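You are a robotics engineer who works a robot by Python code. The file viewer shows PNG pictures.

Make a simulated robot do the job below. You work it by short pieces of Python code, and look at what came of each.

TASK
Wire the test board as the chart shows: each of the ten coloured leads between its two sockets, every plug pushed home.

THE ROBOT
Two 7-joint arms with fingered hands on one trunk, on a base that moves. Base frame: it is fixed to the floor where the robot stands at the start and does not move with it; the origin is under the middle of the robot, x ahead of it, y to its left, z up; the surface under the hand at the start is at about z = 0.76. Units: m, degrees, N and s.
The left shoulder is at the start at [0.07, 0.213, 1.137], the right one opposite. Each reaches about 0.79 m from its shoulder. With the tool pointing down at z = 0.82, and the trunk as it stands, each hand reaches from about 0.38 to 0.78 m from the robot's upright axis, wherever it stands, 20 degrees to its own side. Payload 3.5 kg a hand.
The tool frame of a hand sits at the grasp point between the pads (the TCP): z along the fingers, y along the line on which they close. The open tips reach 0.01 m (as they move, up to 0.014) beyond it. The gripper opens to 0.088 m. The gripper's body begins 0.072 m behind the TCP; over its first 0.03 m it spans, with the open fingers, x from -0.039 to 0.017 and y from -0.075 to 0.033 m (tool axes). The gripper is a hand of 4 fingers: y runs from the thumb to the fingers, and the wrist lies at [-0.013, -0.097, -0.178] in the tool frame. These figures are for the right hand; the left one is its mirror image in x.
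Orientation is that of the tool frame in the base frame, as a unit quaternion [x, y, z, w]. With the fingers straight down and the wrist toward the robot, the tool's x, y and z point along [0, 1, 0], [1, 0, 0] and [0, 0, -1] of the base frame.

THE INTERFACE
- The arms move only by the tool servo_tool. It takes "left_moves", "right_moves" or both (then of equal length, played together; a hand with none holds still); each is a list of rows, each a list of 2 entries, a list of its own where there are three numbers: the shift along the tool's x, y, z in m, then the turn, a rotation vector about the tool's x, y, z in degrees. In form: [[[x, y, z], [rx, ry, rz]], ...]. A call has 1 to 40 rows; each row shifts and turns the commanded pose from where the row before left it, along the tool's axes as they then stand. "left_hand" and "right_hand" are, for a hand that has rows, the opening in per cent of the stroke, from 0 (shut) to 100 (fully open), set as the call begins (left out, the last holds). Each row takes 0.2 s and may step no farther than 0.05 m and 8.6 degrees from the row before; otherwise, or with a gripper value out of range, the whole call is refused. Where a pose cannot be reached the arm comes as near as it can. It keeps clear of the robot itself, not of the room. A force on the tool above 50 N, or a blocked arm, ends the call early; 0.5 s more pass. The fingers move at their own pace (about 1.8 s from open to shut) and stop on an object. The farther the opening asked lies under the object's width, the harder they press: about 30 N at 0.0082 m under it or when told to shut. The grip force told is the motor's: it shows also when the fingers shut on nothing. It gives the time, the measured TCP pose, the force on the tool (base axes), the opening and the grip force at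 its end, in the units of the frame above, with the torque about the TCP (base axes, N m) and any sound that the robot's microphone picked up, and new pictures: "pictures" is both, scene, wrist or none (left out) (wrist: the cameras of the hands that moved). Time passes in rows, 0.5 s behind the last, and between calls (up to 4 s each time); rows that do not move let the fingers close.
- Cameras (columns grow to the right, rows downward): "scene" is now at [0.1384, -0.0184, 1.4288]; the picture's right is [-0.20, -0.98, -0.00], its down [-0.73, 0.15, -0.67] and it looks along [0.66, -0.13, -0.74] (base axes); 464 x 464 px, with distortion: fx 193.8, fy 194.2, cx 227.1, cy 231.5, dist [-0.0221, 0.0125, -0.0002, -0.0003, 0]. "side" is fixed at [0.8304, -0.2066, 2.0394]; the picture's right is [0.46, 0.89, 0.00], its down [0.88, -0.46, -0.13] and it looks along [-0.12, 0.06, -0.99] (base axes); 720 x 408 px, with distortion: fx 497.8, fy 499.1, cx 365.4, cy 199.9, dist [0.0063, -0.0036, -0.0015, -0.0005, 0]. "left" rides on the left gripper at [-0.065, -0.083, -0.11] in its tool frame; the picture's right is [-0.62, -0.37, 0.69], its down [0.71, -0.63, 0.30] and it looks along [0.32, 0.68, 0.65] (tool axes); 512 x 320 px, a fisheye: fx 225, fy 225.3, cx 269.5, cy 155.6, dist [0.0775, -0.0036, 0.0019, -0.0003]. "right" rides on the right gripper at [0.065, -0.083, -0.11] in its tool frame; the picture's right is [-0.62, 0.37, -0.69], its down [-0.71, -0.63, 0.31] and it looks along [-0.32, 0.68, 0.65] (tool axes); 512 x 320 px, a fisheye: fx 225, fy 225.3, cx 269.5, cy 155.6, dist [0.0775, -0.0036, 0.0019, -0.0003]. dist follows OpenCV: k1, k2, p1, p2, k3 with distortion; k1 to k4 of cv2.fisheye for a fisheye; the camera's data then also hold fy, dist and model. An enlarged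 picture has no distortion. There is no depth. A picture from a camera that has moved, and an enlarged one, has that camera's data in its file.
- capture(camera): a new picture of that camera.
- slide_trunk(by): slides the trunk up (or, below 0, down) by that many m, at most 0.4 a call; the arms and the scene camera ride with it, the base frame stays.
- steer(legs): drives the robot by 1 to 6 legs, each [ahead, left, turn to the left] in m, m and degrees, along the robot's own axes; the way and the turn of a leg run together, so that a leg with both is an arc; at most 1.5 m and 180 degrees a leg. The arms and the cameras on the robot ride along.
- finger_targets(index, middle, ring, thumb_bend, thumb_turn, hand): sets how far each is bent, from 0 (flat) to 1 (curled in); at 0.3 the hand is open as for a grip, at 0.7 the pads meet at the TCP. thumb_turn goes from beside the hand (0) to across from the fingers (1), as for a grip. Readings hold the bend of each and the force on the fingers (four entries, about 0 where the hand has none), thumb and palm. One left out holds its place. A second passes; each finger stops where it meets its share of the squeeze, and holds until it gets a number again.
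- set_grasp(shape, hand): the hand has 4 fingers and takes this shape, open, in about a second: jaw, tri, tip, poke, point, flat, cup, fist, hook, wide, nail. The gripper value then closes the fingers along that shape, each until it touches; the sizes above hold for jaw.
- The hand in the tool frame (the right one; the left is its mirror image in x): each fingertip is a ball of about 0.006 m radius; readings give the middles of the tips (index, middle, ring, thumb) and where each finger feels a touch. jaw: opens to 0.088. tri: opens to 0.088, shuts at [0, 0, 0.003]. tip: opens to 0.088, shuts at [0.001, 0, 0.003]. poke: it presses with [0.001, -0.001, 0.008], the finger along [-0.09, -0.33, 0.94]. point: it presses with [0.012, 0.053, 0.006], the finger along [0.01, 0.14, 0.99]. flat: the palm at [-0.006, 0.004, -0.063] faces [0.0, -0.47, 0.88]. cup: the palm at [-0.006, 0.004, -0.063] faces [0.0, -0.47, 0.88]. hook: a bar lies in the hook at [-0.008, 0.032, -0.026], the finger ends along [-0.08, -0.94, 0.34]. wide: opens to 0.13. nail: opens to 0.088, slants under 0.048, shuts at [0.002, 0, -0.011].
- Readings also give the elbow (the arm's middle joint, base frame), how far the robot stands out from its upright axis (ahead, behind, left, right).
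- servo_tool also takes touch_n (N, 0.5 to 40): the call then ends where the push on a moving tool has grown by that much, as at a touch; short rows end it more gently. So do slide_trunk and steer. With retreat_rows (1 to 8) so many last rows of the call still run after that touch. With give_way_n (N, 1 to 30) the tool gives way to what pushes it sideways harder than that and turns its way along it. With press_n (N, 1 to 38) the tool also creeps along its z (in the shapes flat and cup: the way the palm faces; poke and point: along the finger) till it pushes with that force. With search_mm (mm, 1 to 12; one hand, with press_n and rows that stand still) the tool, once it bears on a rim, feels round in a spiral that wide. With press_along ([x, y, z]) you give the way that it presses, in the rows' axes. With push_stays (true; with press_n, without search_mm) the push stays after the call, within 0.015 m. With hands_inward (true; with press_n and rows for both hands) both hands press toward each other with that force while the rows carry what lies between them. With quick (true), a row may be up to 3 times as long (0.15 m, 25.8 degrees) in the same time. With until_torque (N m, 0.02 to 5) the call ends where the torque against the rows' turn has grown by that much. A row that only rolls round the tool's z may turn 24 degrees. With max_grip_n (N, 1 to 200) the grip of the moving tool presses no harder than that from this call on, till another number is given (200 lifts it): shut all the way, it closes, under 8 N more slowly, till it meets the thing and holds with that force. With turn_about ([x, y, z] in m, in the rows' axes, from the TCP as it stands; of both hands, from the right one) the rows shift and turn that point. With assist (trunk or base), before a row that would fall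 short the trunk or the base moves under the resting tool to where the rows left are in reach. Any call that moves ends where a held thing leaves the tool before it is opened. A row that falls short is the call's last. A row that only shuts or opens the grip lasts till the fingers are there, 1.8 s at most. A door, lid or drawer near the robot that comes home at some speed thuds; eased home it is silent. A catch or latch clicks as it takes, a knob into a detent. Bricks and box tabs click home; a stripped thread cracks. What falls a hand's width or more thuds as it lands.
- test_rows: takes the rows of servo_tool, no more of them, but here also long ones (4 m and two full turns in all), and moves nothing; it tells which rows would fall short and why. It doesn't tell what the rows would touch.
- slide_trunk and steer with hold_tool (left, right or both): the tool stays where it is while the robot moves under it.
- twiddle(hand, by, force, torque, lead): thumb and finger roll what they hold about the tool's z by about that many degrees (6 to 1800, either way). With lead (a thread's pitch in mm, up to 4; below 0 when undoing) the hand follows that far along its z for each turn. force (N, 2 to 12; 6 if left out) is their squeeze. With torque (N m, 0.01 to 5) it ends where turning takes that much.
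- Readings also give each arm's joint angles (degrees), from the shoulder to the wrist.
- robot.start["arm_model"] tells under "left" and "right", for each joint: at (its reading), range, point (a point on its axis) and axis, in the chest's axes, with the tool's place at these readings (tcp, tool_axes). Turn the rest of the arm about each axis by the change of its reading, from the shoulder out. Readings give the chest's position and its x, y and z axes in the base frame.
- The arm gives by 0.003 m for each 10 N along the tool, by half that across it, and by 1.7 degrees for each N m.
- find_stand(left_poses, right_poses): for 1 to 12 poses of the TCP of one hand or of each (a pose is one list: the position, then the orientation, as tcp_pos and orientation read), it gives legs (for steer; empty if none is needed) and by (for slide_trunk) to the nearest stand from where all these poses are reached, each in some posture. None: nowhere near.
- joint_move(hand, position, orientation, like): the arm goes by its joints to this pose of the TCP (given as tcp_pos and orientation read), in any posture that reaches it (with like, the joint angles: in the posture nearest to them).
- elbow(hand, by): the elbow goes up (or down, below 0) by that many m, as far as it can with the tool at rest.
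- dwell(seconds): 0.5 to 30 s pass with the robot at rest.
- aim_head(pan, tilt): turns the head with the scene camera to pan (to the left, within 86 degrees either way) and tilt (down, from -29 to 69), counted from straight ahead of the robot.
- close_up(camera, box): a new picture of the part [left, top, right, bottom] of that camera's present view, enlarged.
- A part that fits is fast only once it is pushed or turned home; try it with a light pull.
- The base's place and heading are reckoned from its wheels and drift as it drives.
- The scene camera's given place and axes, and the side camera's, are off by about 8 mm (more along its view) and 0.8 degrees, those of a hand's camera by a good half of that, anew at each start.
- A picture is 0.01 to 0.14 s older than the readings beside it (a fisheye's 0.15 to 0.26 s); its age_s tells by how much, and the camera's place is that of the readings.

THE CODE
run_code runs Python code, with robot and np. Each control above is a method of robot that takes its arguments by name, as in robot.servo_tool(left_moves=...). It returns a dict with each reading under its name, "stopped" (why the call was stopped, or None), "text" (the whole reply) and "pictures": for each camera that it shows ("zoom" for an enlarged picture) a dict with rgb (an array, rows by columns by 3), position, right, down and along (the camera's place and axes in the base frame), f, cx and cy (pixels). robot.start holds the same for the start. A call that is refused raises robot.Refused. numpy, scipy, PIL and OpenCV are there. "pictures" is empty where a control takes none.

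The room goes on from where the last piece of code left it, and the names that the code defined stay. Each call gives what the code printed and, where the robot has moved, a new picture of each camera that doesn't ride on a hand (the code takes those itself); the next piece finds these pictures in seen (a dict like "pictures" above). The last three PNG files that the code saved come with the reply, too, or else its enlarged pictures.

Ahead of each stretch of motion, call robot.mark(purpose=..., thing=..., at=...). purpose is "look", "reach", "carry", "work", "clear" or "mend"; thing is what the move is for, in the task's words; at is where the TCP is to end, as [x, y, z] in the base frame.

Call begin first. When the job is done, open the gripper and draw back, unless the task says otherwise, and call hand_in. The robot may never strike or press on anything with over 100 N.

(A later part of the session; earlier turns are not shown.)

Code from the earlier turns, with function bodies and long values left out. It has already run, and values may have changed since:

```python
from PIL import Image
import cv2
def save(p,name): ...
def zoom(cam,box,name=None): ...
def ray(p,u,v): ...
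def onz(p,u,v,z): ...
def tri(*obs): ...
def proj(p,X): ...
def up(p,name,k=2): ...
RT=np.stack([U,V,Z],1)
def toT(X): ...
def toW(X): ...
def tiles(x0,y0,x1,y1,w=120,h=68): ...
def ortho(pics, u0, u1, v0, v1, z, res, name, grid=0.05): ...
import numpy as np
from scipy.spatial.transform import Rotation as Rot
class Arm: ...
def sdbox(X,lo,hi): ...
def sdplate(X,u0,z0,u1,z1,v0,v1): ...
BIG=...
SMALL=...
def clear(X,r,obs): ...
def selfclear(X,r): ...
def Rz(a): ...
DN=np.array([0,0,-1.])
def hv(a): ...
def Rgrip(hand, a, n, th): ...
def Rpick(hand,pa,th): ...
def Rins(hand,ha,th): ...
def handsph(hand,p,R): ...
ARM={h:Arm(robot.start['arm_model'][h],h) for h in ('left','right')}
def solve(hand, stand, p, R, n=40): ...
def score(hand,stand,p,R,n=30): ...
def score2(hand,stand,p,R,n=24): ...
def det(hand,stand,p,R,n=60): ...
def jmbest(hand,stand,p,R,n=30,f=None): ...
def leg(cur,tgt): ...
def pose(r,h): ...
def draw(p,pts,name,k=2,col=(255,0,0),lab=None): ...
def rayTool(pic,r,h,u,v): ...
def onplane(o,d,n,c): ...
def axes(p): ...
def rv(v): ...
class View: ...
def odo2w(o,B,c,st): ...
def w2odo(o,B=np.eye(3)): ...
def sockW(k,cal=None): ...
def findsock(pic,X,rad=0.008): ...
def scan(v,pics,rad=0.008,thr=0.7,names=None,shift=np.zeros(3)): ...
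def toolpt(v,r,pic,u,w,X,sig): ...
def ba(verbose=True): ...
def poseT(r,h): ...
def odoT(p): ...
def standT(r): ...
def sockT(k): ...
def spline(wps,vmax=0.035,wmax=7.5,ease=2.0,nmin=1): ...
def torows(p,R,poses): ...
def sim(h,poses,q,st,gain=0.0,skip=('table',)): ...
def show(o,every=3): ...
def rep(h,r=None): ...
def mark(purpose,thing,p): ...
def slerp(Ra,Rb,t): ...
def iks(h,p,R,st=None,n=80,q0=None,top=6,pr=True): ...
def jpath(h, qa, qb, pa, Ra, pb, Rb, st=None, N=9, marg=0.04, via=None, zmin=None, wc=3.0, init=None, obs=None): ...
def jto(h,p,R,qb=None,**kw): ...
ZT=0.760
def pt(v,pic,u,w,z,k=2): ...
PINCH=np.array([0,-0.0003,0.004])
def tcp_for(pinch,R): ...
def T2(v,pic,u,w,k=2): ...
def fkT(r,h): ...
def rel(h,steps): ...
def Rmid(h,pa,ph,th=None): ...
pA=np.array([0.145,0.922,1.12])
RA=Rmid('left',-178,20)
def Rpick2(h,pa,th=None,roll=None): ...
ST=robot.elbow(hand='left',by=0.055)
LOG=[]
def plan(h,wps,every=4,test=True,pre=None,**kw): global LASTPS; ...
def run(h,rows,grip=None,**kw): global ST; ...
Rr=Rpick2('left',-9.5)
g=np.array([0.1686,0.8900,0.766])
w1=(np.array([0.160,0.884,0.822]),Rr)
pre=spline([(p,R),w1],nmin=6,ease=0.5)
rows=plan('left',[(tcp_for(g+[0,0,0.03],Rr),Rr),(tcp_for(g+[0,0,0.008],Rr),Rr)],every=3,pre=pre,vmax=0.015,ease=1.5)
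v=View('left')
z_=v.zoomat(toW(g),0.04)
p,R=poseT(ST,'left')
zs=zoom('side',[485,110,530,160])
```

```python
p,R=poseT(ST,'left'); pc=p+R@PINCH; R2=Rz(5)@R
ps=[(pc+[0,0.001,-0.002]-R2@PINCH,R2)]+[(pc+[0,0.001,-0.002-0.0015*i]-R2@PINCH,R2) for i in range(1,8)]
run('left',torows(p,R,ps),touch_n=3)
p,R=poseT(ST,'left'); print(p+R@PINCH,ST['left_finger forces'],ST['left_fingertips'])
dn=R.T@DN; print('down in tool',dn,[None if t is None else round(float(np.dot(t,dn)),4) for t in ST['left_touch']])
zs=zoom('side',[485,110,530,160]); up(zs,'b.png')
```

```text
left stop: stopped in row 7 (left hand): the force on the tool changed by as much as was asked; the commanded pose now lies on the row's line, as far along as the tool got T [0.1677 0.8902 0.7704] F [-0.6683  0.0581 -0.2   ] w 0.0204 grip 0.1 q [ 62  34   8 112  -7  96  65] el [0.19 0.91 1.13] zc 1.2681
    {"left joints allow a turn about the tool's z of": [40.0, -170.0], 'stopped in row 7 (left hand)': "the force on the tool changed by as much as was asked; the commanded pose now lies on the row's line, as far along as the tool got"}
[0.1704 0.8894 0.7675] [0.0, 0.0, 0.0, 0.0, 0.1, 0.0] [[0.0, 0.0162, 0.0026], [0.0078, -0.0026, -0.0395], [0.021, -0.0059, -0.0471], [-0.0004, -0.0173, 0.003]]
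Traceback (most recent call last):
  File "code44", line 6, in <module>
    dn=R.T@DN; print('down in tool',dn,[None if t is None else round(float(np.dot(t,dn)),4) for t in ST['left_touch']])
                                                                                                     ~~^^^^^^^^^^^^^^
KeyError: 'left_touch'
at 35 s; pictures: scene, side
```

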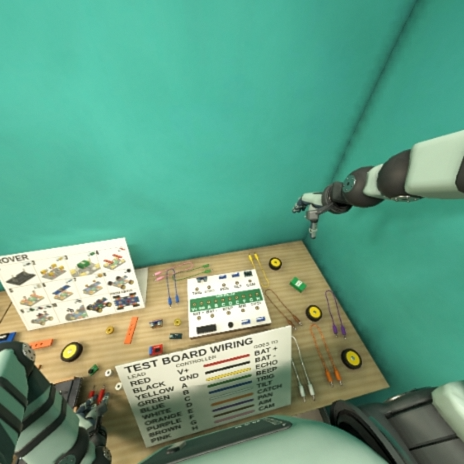

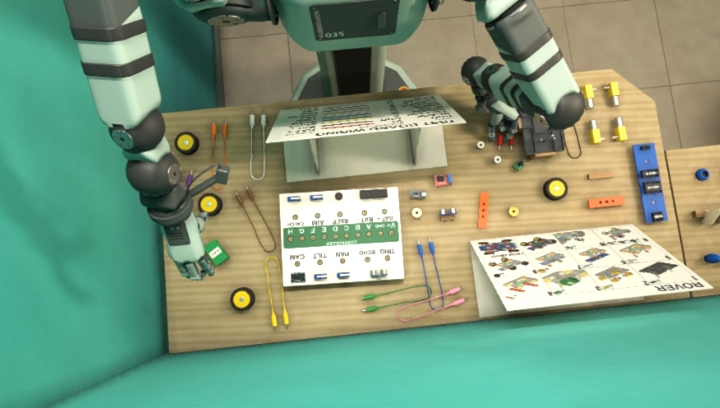

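```python
Z3=[[0,0,0],[0,0,0]]
def tinfo(h):
    p,R=poseT(ST,h); dn=R.T@DN; t=ST.get(h+'_touch')
    print('  pinch',p+R@PINCH,'ff',ST[h+'_finger forces'],'tips',ST[h+'_fingertips'][0],ST[h+'_fingertips'][3],'touch',t,'depth',t and [None if a is None else round(float(np.dot(a,dn)),4) for a in t])
p,R=poseT(ST,'left'); dn=[float(x) for x in R.T@DN]
run('left',[Z3]*6,grip=15,press_n=3,press_along=dn); tinfo('left')
v=View('left'); z_=v.zoomat(toW(g),0.03); up(z_,'a.png')
zs=zoom('side',[485,110,530,160]); up(zs,'b.png')
```

```text
left stop: None T [0.1661 0.8899 0.7701] F [-0.37    0.3913  2.4   ] w 0.0132 grip 1.3 q [ 62  34   9 112  -7  95  65] el [0.19 0.9  1.13] zc 1.2681
    {'left_mean force': [-0.2, -0.08, 2.22], 'left_touch': [[0.0016, 0.0083, 0.0061], None, None, [-0.0001, -0.0048, 0.0026]], 'right_mean force': [-0.06, -0.01, 0.13], "left joints allow a turn about the tool's z of": [40.0, -170.0]}
  pinch [0.1688 0.8891 0.7672] ff [2.5, 0.0, 0.0, 0.1, 0.6, 0.0] tips [-0.0008, 0.0114, 0.0031] [0.0004, -0.0107, 0.0022] touch [[0.0016, 0.0083, 0.0061], None, None, [-0.0001, -0.0048, 0.0026]] depth [0.0062, None, None, 0.0014]
at 38 s; pictures: scene, side, a.png, b.png
```

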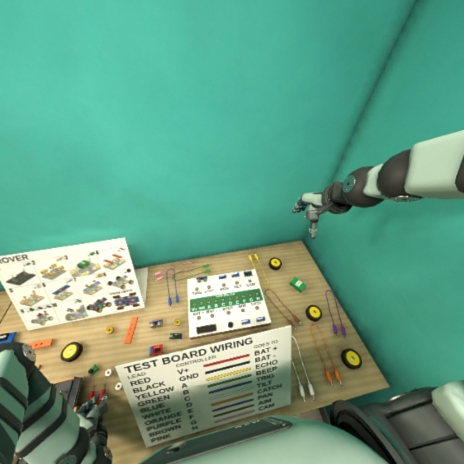

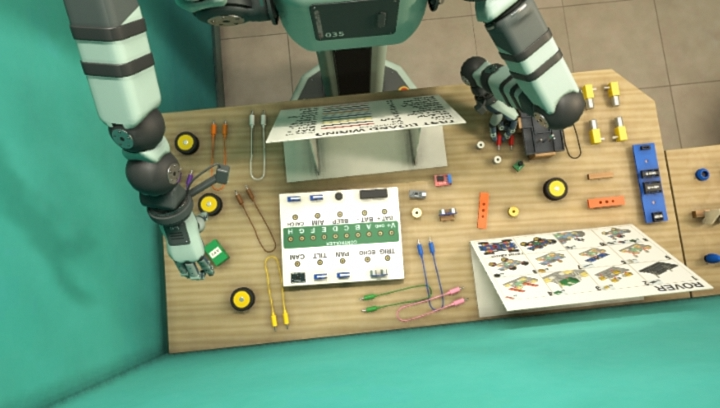

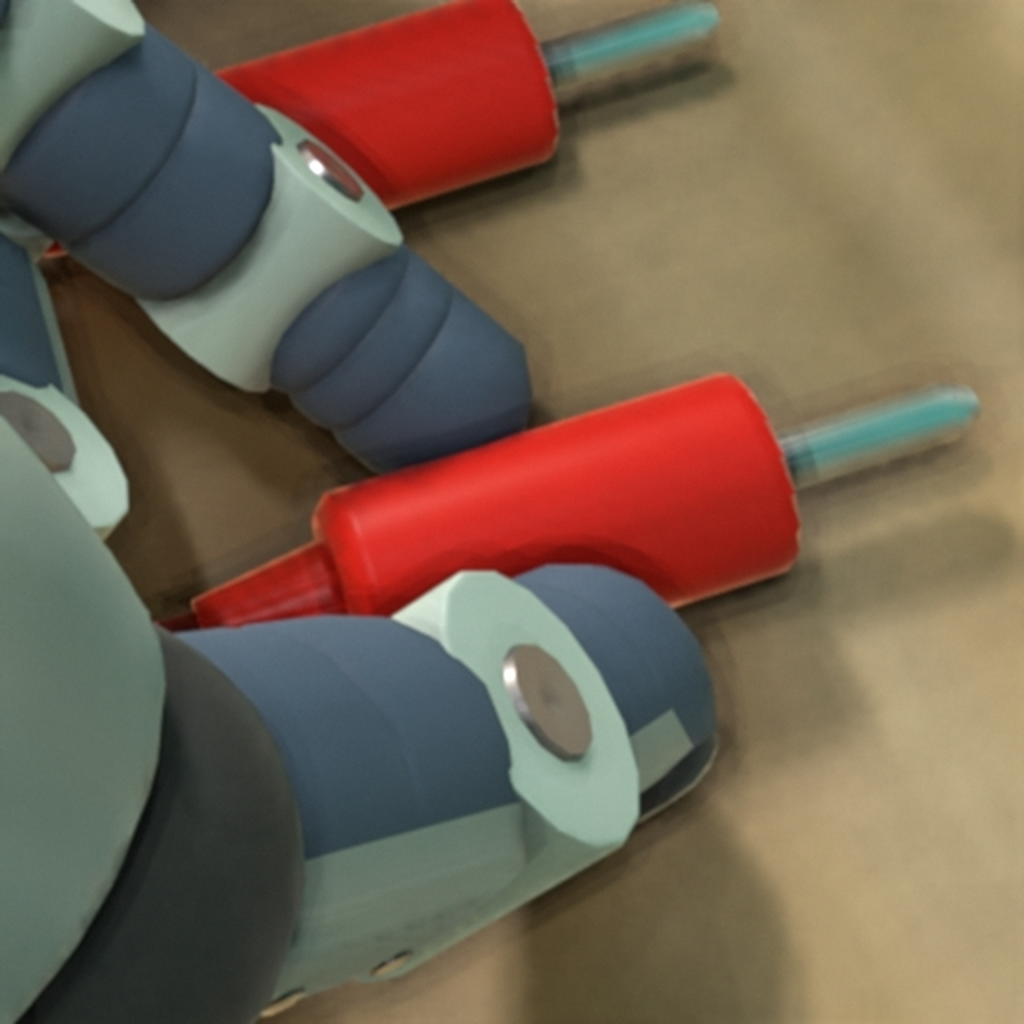

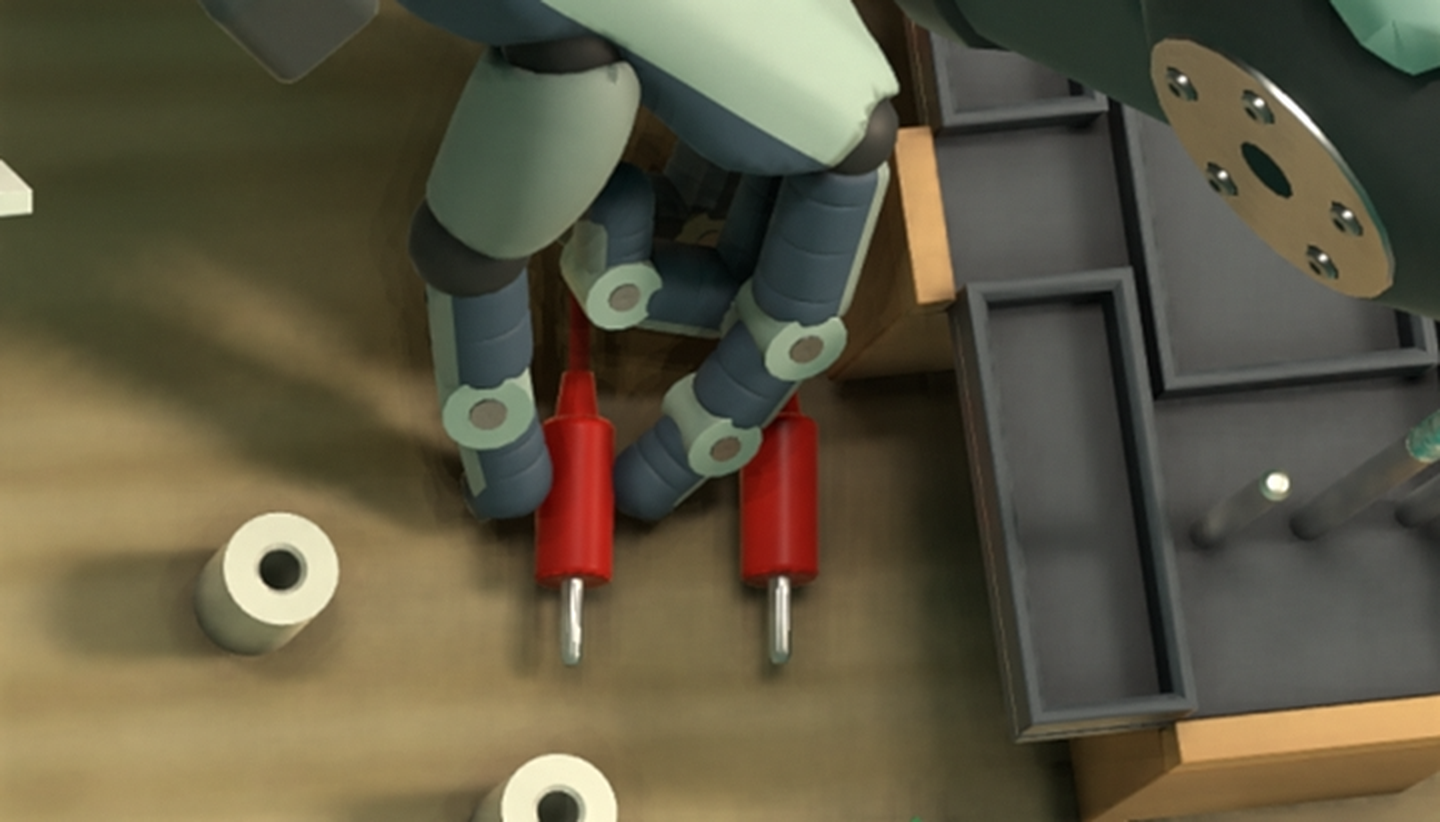

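```python
run('left',[Z3]*5,grip=0,press_n=3,press_along=dn,max_grip_n=6); tinfo('left')
BOXL=[262,178,332,238]
za=zoom('left',BOXL); up(za,'a.png')
run('left',rel('left',[[0,0,0.003],[0,0,0.006],[0,0,0.007]])); tinfo('left')
zb=zoom('left',BOXL); up(zb,'b.png')
zs=zoom('side',[485,110,530,160]); up(zs,'c.png')
```

```text
left stop: None T [0.1664 0.8904 0.7698] F [-0.8736 -0.2383  2.3   ] w 0.0116 grip 5.7 q [ 62  33   9 111  -7  95  65] el [0.19 0.9  1.13] zc 1.2681
    {'left_mean force': [0.13, 0.22, 2.49], 'left_touch': [[0.0004, 0.0064, 0.004], None, None, [-0.0002, -0.0058, 0.0032]], 'right_mean force': [0.18, 0.12, 0.04], "left joints allow a turn about the tool's z of": [40.0, -170.0]}
  pinch [0.1691 0.8896 0.7669] ff [5.3, 0.0, 0.0, 0.0, 5.0, 0.0] tips [-0.0012, 0.0088, 0.0025] [-0.0005, -0.0096, 0.0018] touch [[0.0004, 0.0064, 0.004], None, None, [-0.0002, -0.0058, 0.0032]] depth [0.0037, None, None, 0.0017]
left stop: None T [0.1653 0.89   0.7834] F [-0.2421 -0.2034 -0.1   ] w 0.0079 grip 3.0 q [ 64  34   7 115  -7  97  65] el [0.19 0.9  1.14] zc 1.2681
    {'left_touch': [[0.0, 0.0059, 0.0041], None, None, [-0.0001, -0.0056, 0.0027]], "left joints allow a turn about the tool's z of": [30.0, -170.0]}
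  pinch [0.168  0.8892 0.7805] ff [2.5, 0.1, 0.0, 0.0, 2.5, 0.0] tips [-0.0009, 0.0101, 0.004] [-0.0005, -0.0096, 0.0018] touch [[0.0, 0.0059, 0.0041], None, None, [-0.0001, -0.0056, 0.0027]] depth [0.0035, None, None, 0.0014]
at 40 s; pictures: scene, side, a.png, b.png, c.png
```

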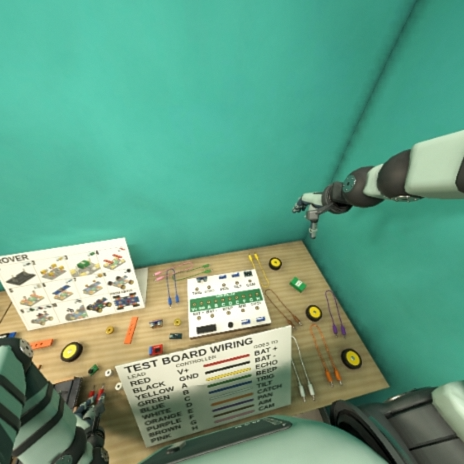

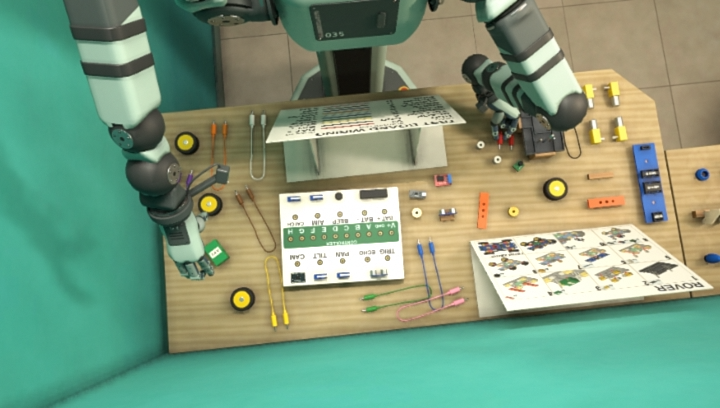

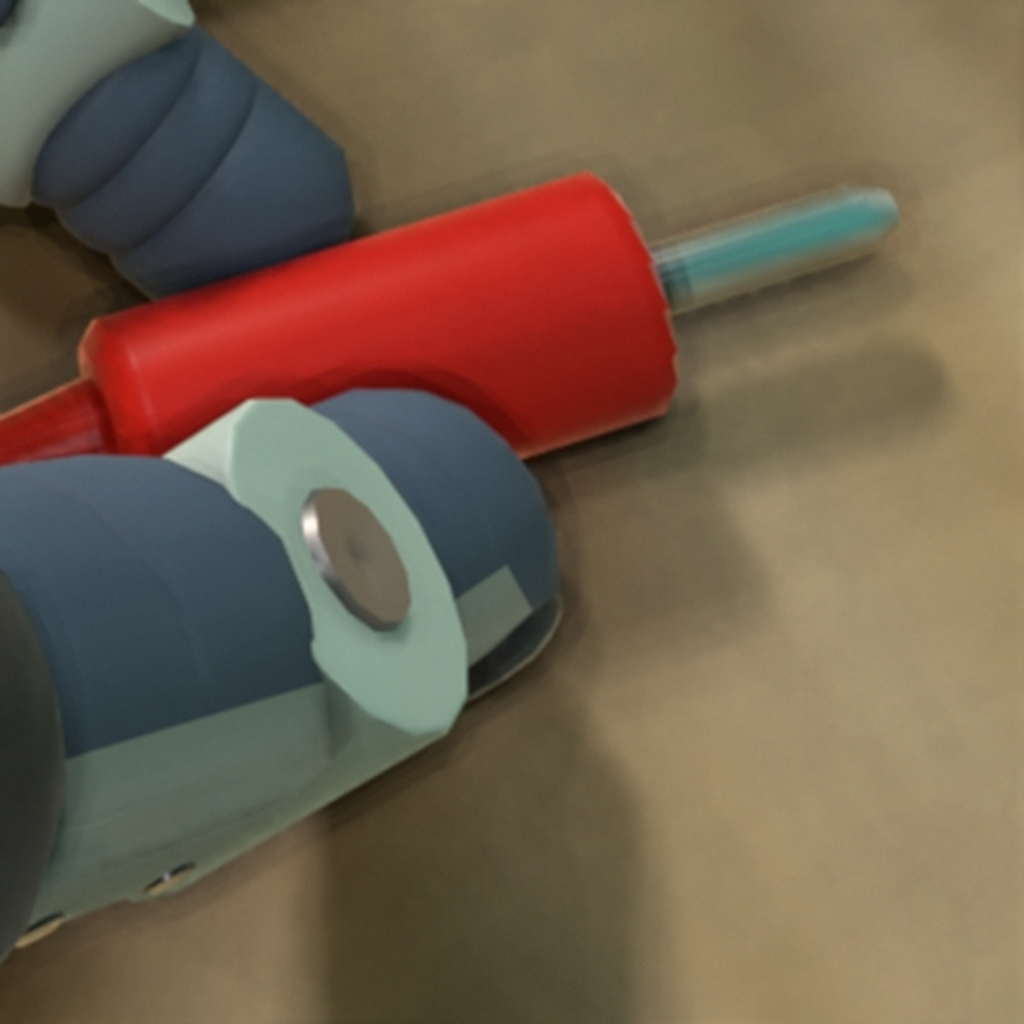

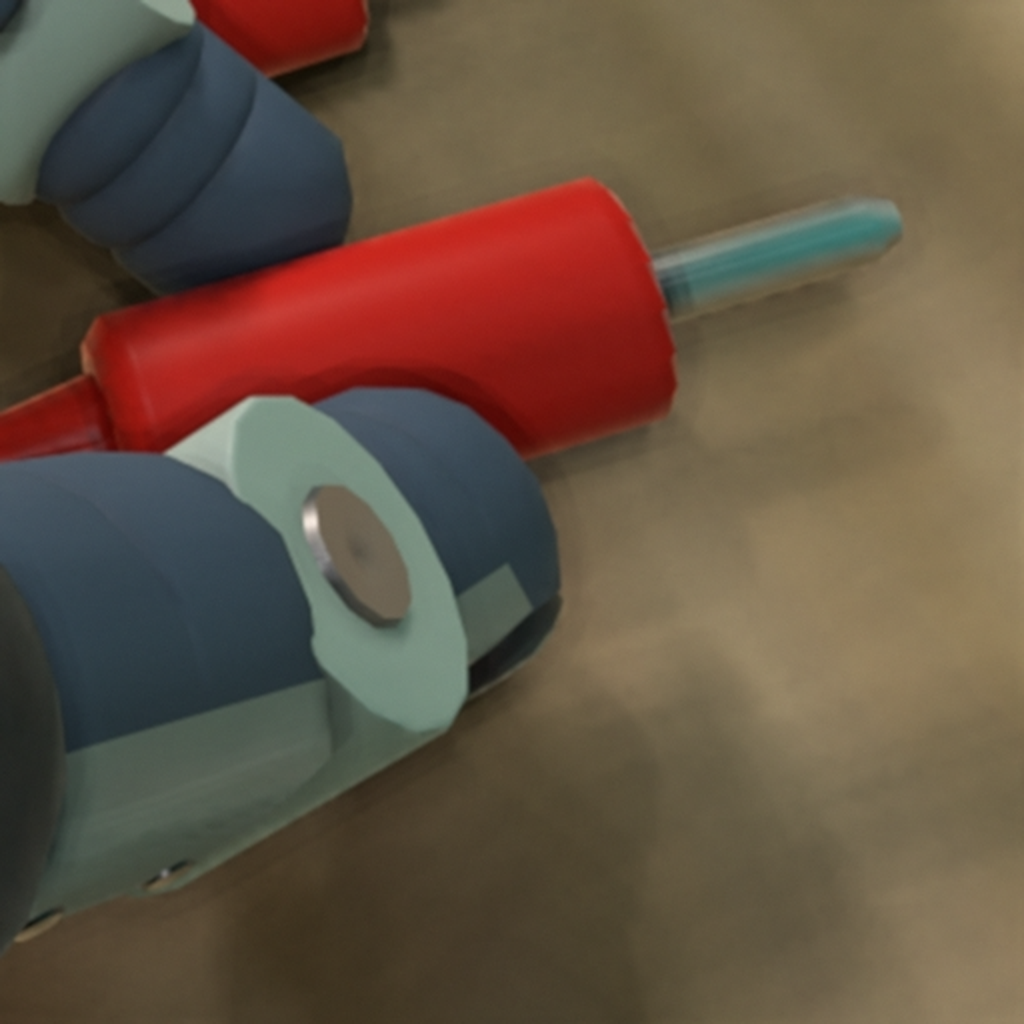

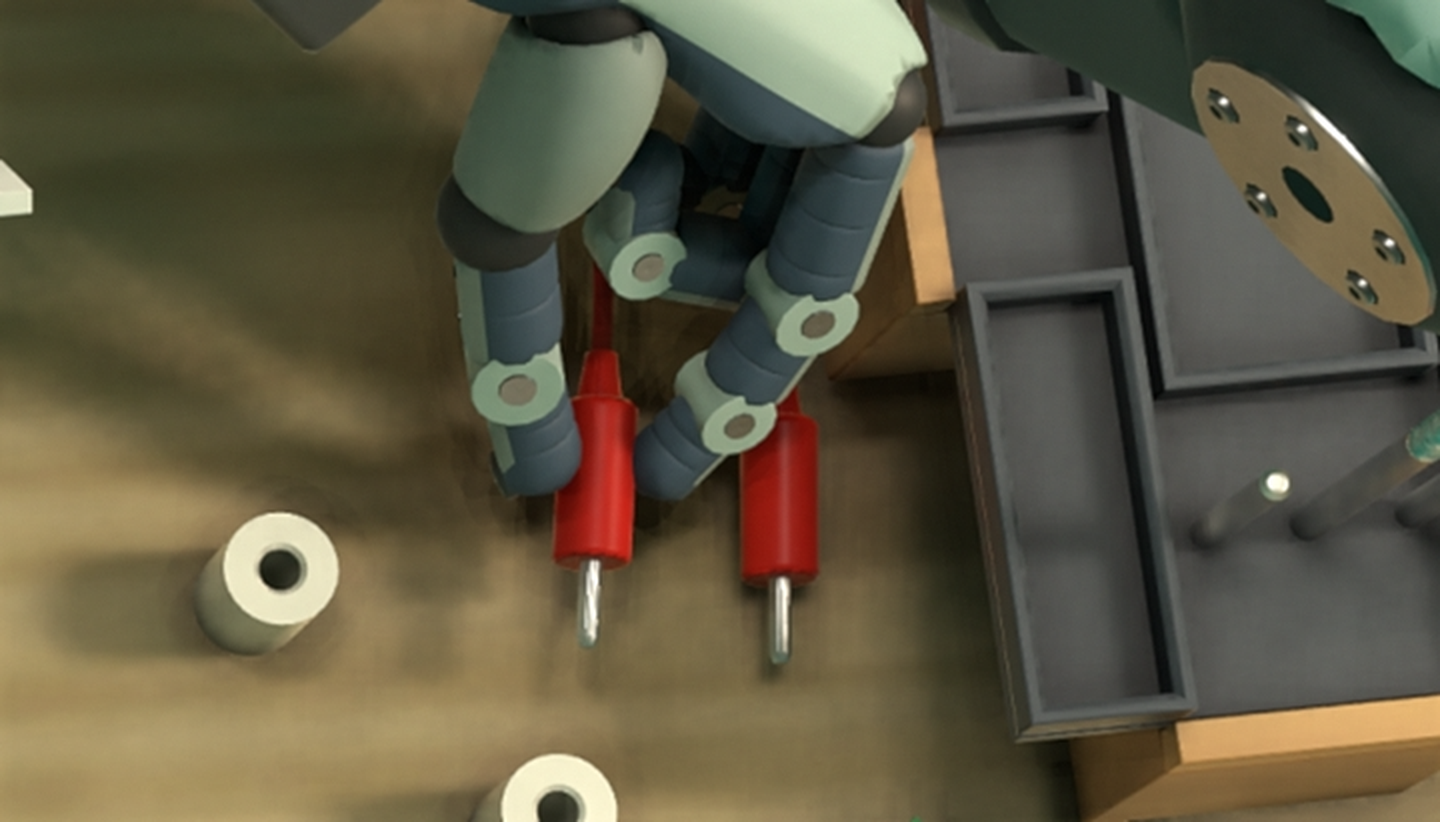

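```python
run('left',[Z3]*3,grip=0,max_grip_n=7); tinfo('left')
za=zoom('left',BOXL)
ST=robot.dwell(seconds=6); rep('left'); tinfo('left')
zc=zoom('left',BOXL)
im=np.concatenate([zb['rgb'],za['rgb'],zc['rgb']],1); Image.fromarray(im).save('a.png')
def diffim(a,b,name):
    A=cv2.cvtColor(a['rgb'],cv2.COLOR_RGB2GRAY); B=cv2.cvtColor(b['rgb'],cv2.COLOR_RGB2GRAY); im=Image.fromarray(np.stack([A,B,B],-1)); im.resize((im.width*2,im.height*2)).save(name)
diffim(za,zc,'b.png')
```

```text
left stop: None T [0.1656 0.8899 0.7832] F [ 0.463  -0.3545  0.    ] w 0.0074 grip 3.3 q [ 64  34   7 115  -7  97  65] el [0.19 0.9  1.14] zc 1.2681
    {'left_mean force': [0.12, 0.06, 0.21], 'left_touch': [[0.0004, 0.0062, 0.0037], None, None, [0.0, -0.0054, 0.0047]], 'right_mean force': [-0.11, -0.09, 0.03], "left joints allow a turn about the tool's z of": [30.0, -170.0]}
  pinch [0.1682 0.8891 0.7803] ff [2.5, 0.1, 0.0, 0.0, 2.4, 0.1] tips [-0.0009, 0.0101, 0.004] [-0.0005, -0.0096, 0.0018] touch [[0.0004, 0.0062, 0.0037], None, None, [0.0, -0.0054, 0.0047]] depth [0.0035, None, None, 0.003]
left stop: None T [0.1655 0.89   0.7832] F [-0.5192  0.2247 -0.4   ] w 0.0074 grip 2.7 q [ 64  34   7 115  -7  97  65] el [0.19 0.9  1.14] zc 1.2681
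    {'left_mean force': [-0.01, -0.06, -0.05], 'left_touch': [[-0.0004, 0.0063, 0.0042], None, None, [0.0006, -0.0062, 0.0039]], 'right_mean force': [-0.08, 0.01, -0.07]}
  pinch [0.1682 0.8892 0.7803] ff [2.5, 0.0, 0.0, 0.0, 2.5, 0.0] tips [-0.0009, 0.0101, 0.004] [-0.0005, -0.0096, 0.0018] touch [[-0.0004, 0.0063, 0.0042], None, None, [0.0006, -0.0062, 0.0039]] depth [0.0033, None, None, 0.0027]
at 47 s; pictures: scene, side, a.png, b.png
```

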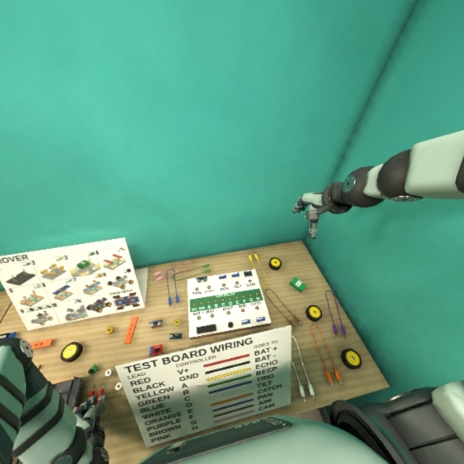

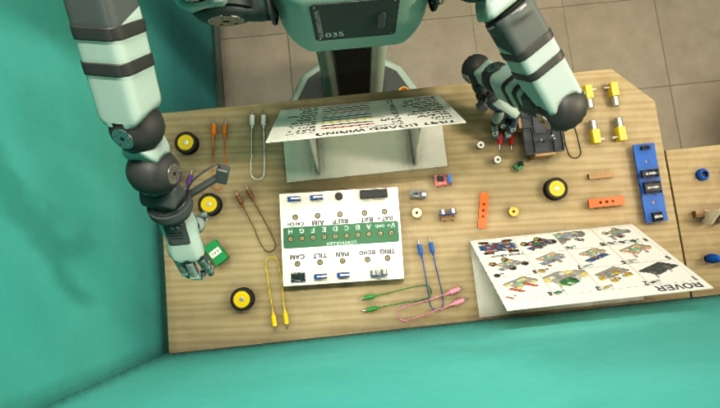

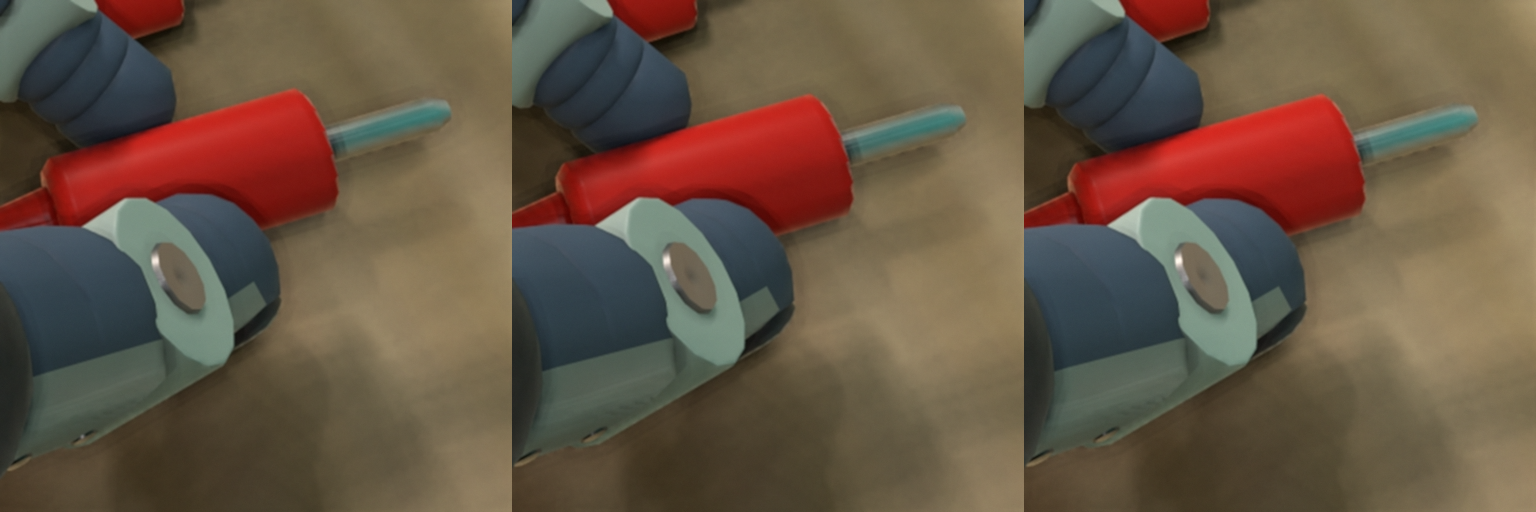

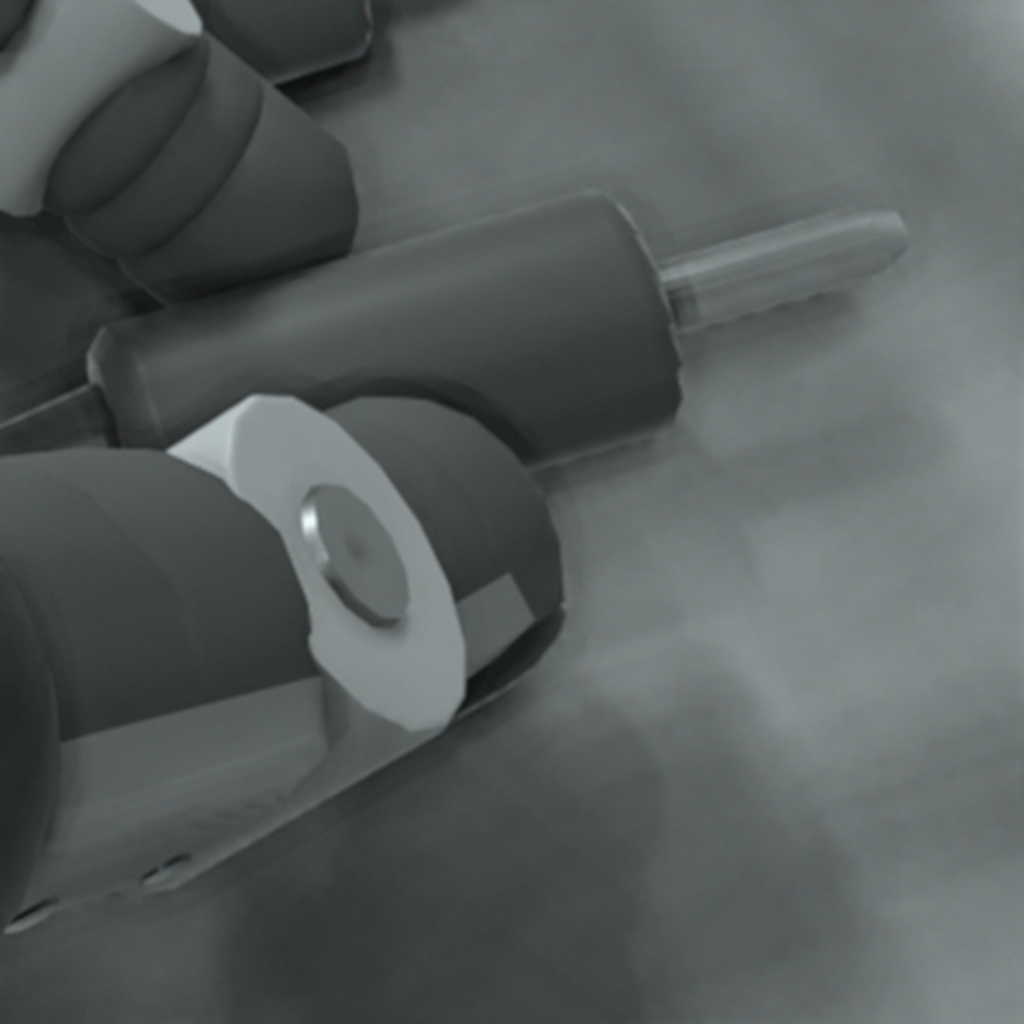

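```python
p0,Rp=poseT(ST,'left'); st=standT(ST)
up1=(p0+[0,-0.003,0.025],Rp); q1=sim('left',[up1],ST['left_joint angles'],st,0.0)[-1]['q']
qs=iks('left',pA,RA,q0=q1,top=1)
W,Q=jpath('left',q1,qs[0],up1[0],Rp,pA,RA,via=[(3,np.array([0.19,0.895,0.89])),(5,np.array([0.19,0.90,0.97])),(7,np.array([0.155,0.915,1.04]))],level=1.0)
rows=plan('left',[up1]+W,every=3,vmax=0.025,wmax=7,ease=3)
k=int(np.argmax([p[2]>0.95 for p,_ in LASTPS])); print(k)
mark('carry','red lead',LASTPS[k][0])
run('left',rows[:k+1]); rest=rows[k+1:]; tinfo('left')
zd=zoom('left',BOXL); diffim(zc,zd,'a.png'); v=View('left'); up(v.full,'b.png')
zoom('scene',[20,330,150,460],'c.png')
```

```text
ik [148  21 -60 112 -56 -71 -99] jm 22 cl 0.234 chart self 0.10 [0.14 0.87 1.49]
jpath cost 1.11 arm 0.067 hand 0.006 self 0.096 end q [141  19 -65 110 -70 -68 -94]
 0 [0.166 0.889 0.787] [ 65  34   6 116  -6  97  65] err 0.000 arm 0.061 chart hand 0.000 chassis self 0.12 el [0.2  0.9  1.14]
 3 [0.173 0.887 0.822] [ 77  35   1 126  -2  93  60] err 0.000 arm 0.070 chart hand 0.018 chassis self 0.12 el [0.22 0.91 1.19]
 6 [0.187 0.888 0.84 ] [ 92  34  -5 131   5  79  48] err 0.000 arm 0.073 chart hand 0.037 chassis self 0.13 el [0.23 0.91 1.25]
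 9 [0.194 0.895 0.866] [ 70 -14 -63 133 -76  67  32] err 0.000 arm 0.065 chart hand 0.039 chassis self 0.03 el [0.26 0.69 1.15]
12 [0.198 0.9   0.901] [ 92  12 -55 133 -82  43 -18] err 0.000 arm 0.141 chart hand 0.052 chassis self 0.10 el [0.27 0.83 1.26]
15 [0.199 0.902 0.937] [103  21 -59 131 -82  23 -38] err 0.000 arm 0.184 chart hand 0.083 chassis self 0.11 el [0.25 0.87 1.32]
18 [0.19  0.902 0.973] [113  26 -65 129 -82   4 -53] err 0.000 arm 0.223 chart hand 0.115 chassis self 0.12 el [0.22 0.9  1.36]
21 [0.176 0.907 1.003] [120  29 -70 125 -82 -12 -64] err 0.000 arm 0.232 chart hand 0.143 chassis self 0.12 el [0.21 0.91 1.38]
24 [0.161 0.912 1.033] [125  28 -73 120 -82 -27 -73] err 0.000 arm 0.234 chart hand 0.147 chart self 0.12 el [0.2 0.9 1.4]
27 [0.152 0.916 1.063] [129  25 -73 116 -82 -41 -80] err 0.000 arm 0.234 chart hand 0.151 chart self 0.11 el [0.19 0.89 1.42]
30 [0.147 0.919 1.094] [133  21 -72 111 -82 -54 -85] err 0.000 arm 0.234 chart hand 0.162 chart self 0.10 el [0.19 0.87 1.44]
33 [0.145 0.922 1.118] [135  18 -69 109 -82 -64 -89] err 0.000 arm 0.234 chart hand 0.176 chart self 0.09 el [0.19 0.86 1.45]
34 [0.145 0.922 1.12 ] [135  18 -69 108 -82 -65 -90] err 0.000 arm 0.234 chart hand 0.177 chart self 0.09 el [0.19 0.86 1.45]
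gain 0.0 arm 0.061 chart @0 hand 0.000 chassis @0 maxerr 0.000 end q [135  18 -69 108 -82 -65 -90]
gain 0.02 arm 0.061 chart @0 hand 0.000 chassis @0 maxerr 0.000 end q [ 148   21  -60  112  -55  -71 -100]
35 rows: every row is in reach
17
left stop: stopped in row 14 (left hand): the held thing left the tool; the commanded pose is now the measured one T [0.1971 0.8987 0.8984] F [ 0.1841 -0.4649 -0.4   ] w 0.0002 grip 5.6 q [ 88  10 -54 134 -84  48 -14] el [0.27 0.82 1.25] zc 1.2736
    {"left joints allow a turn about the tool's z of": [210.0, 0.0], 'heard': 'thud', 'stopped in row 14 (left hand)': 'the held thing left the tool; the commanded pose is now the measured one'}
  pinch [0.1969 0.8973 0.8946] ff [0.0, 0.0, 0.0, 0.1, 0.0, 0.1] tips [-0.0018, 0.0063, 0.0042] [0.0004, -0.0047, 0.003] touch None depth None
at 52 s; pictures: scene, side, a.png, b.png, c.png
```

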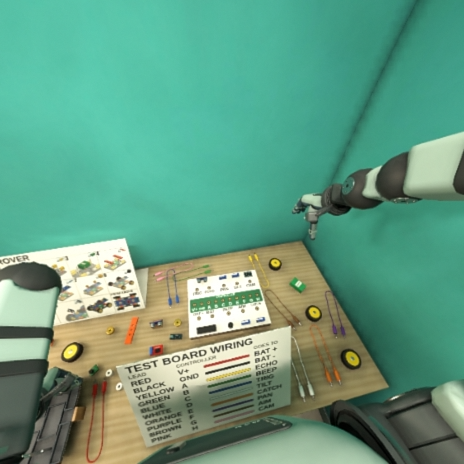

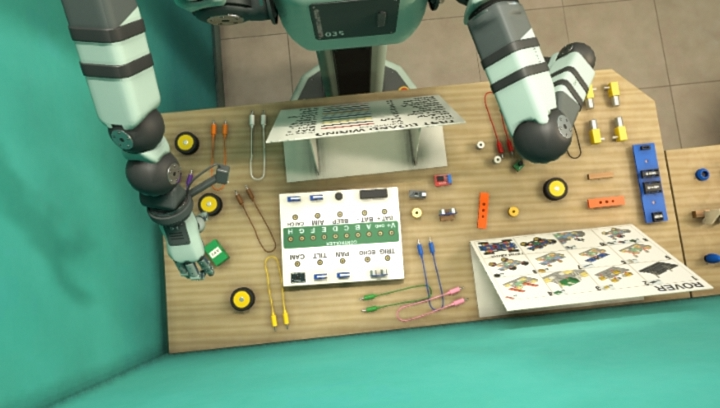

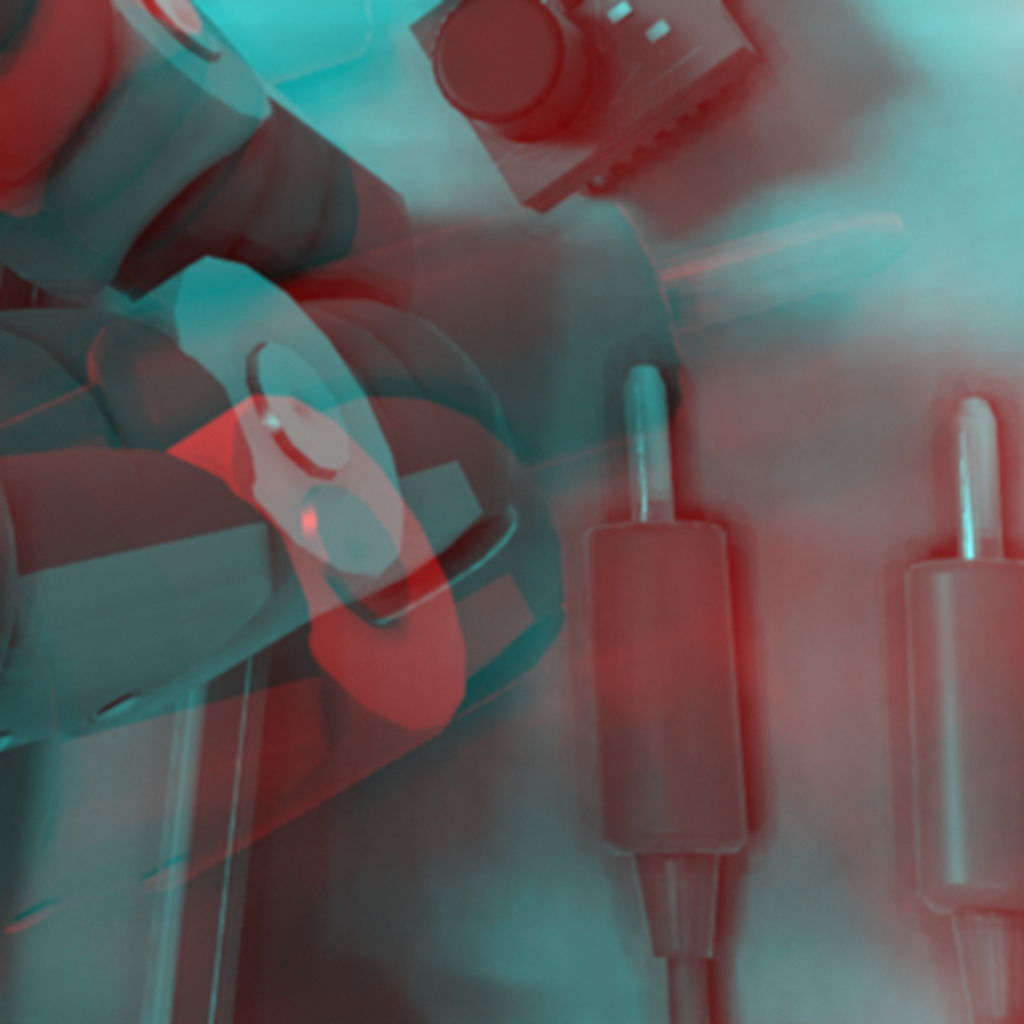

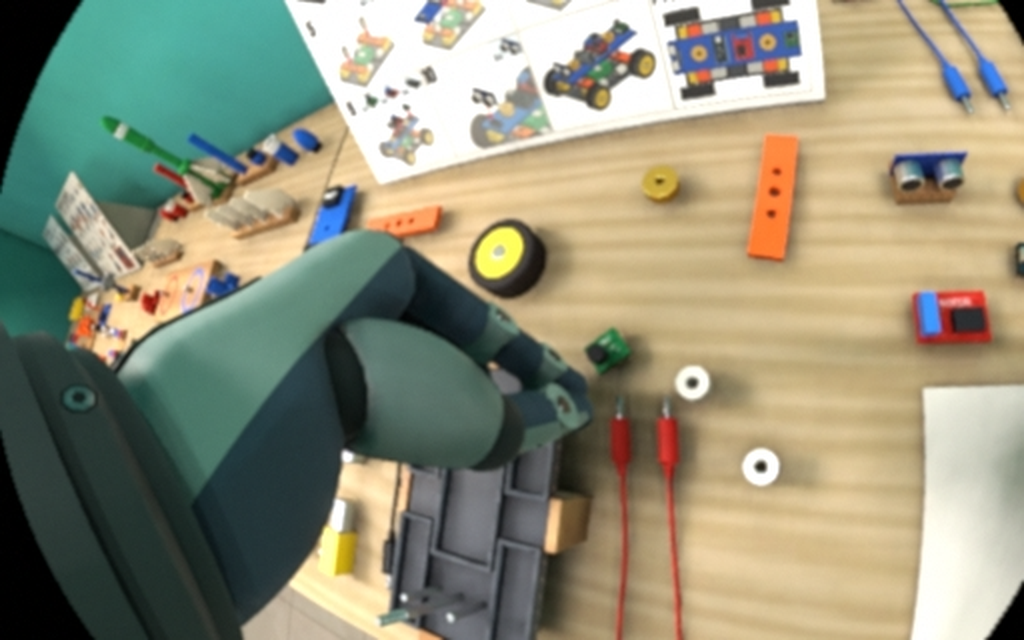

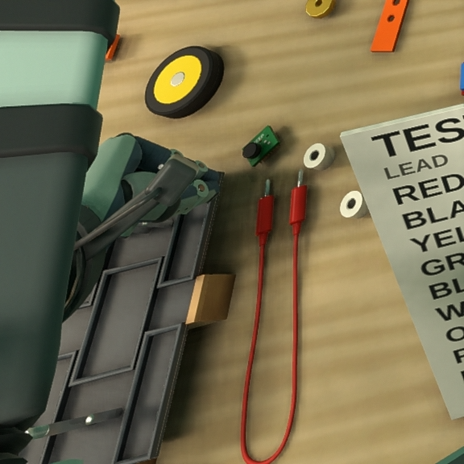

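```python
for nm,(u,w) in dict(tip2=(646,365),face2=(656,522),rear2=(676,850),tip1=(976,397),face1=(983,563),rear1=(1003,911)).items(): print(nm,pt(v,zd,u,w,ZT+0.006))
Ts=tiles(460,70,560,180)
ortho(Ts,-0.02,0.30,0.78,1.12,0.763,0.0004,'a.png')
vs=View('scene'); z_=vs.zoomat(toW([0.1,0.9,0.76]),0.14); ortho([vs.fix(z_)],-0.02,0.30,0.78,1.12,0.763,0.0004,'b.png')
print(ST['text'][-900:])
```

```text
tip2 [0.2133 0.9229 0.766 ]
face2 [0.1999 0.921  0.766 ]
rear2 [0.1733 0.9172 0.766 ]
tip1 [0.2125 0.8942 0.766 ]
face1 [0.199 0.893 0.766]
rear1 [0.1722 0.8903 0.766 ]
.2, -0.3]
right_torque: [-0.03, 0.01, -0.02]
right_grip_width: 0.0876
right_finger_force: 0.1
right_shape: jaw
right_bend: [0.3, 0.3, 0.3, 0.3, 0.97]
right_finger forces: [0.1, 0.0, 0.0, 0.0, 0.0, 0.0]
right_fingertips: [[0.0052, 0.049, 0.0021], [-0.0097, 0.0496, 0.0021], [-0.0236, 0.0494, 0.0002], [0.0001, -0.0499, 0.0009]]
right_joint angles: [167.6, 14.4, -10.8, 123.1, 1.0, -6.0, -17.9]
right_elbow: [0.3732, -0.3141, 1.5447]
left joints allow a turn about the tool's z of: [210.0, 0.0]
trunk travel left (down, up): [-0.834, 0.006]
robot x, y, heading: [0.338, 0.011, -21.7]
stands out: [0.543, 0.265, 0.469, 0.352]
chest position: [0.3387, 0.0122, 1.2736]
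chest axes: [[0.9289, -0.3704, -0.0031], [0.3704, 0.9289, 0.0006], [0.0027, -0.0017, 1.0]]
head pan, tilt: [-11.6, 47.8]
heard: thud
stopped in row 14 (left hand): the held thing left the tool; the commanded pose is now the measured one
at 56 s; pictures: a.png, b.png
```

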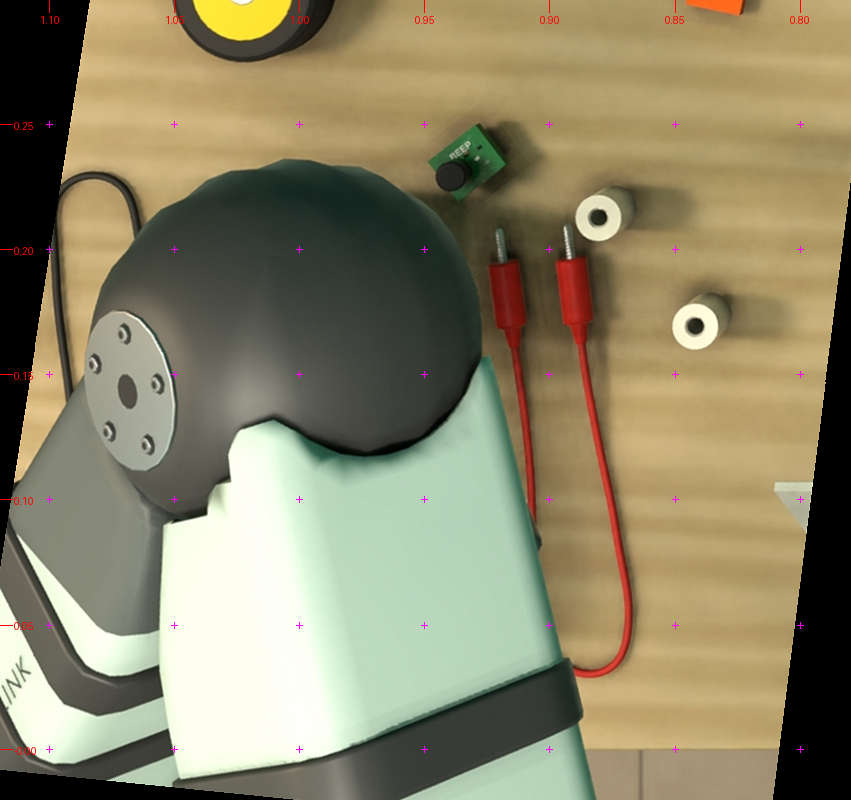

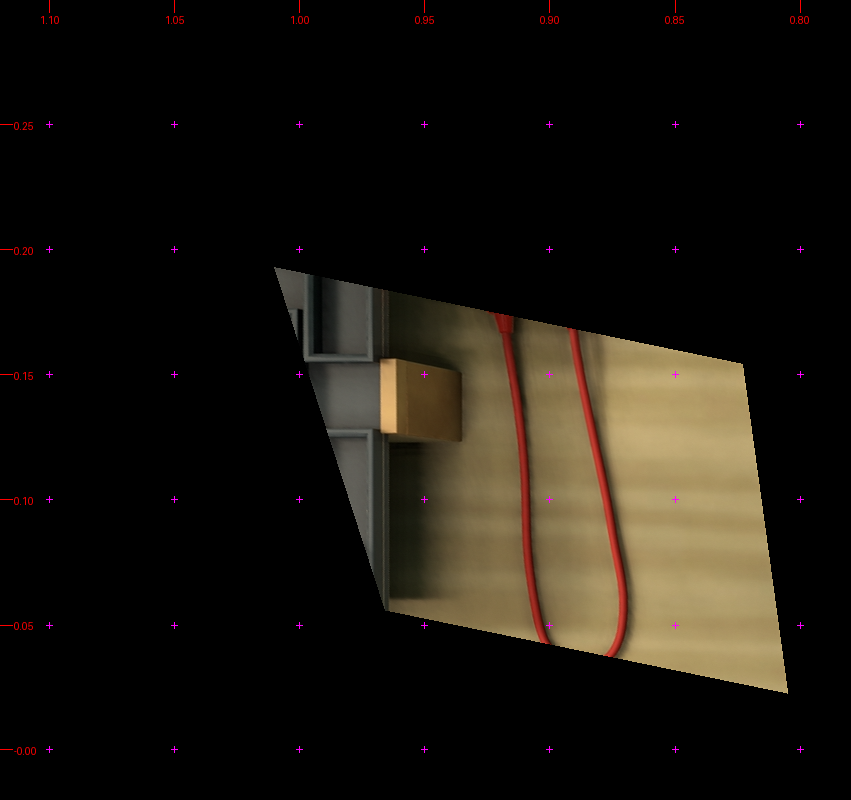

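```python
def jcheck(h,qb,n=12,pr=True):
    st=standT(ST); a=ARM[h]; Rs=Rz(st[2]); c=np.array([st[0],st[1],st[3]]); t=np.linspace(0,1,n+1)[:,None]
    Q=np.radians(np.array(ST[h+'_joint angles'])*(1-t)+np.array(qb)*t); p,R,P,A=a.fk(Q); p=p@Rs.T+c; R=Rs@R; X,r=a.armsph(P)
    obs={**BIG,**SMALL}; ca,wa=clear(X@Rs.T+c,r,obs); Xh,rh=handsph(h,p,R); ch,wh=clear(np.concatenate([Xh,p[:,None]],1),np.r_[rh,0.012],obs)
    if pr: print('joint line: arm %.3f %s hand %.3f %s self %.3f'%(ca.min(),wa[ca.argmin()],ch.min(),wh[ch.argmin()],selfclear(X,r).min()),'path',np.round(p[::3],2).tolist())
    return ca.min(),ch.min()
def jmove(h,p,R,q):
    global ST
    o,B=w2odo(toW(p),RT@R)
    ST=robot.joint_move(hand=h,position=[float(x) for x in o],orientation=[float(x) for x in Rot.from_matrix(B).as_quat()],like=[float(x) for x in q]); rep(h)
Rr=Rpick2('left',8); g=np.array([0.183,0.891,0.766]); pr=tcp_for(g+[-0.015,-0.002,0.05],Rr)
qs=iks('left',pr,Rr,q0=[72,33,3,122,0,95,70],top=3)
c=jcheck('left',qs[0])
if min(c)>0.012:
    mark('mend','red lead',pr); jmove('left',pr,Rr,qs[0])
    v=View('left'); z_=v.zoomat(toW(g),0.04); up(z_,'a.png')
```

```text
ik [ 63  50  23 122  -7 100  52] jm 15 cl 0.043 chart self 0.09 [0.15 0.96 1.16]
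  ik [ 54  58  42 122  18 100  63] jm 15 cl 0.043 chart self 0.09 [0.12 0.98 1.16]
  ik [ 66  34   4 121 -47 102  36] jm 13 cl 0.043 chart self 0.09 [0.2  0.91 1.15]
joint line: arm 0.043 chart hand 0.012 bits self 0.091 path [[0.2, 0.9, 0.9], [0.14, 0.88, 0.84], [0.12, 0.87, 0.8], [0.13, 0.86, 0.8], [0.17, 0.89, 0.82]]
at 56 s; pictures: none, as the robot has not moved
```

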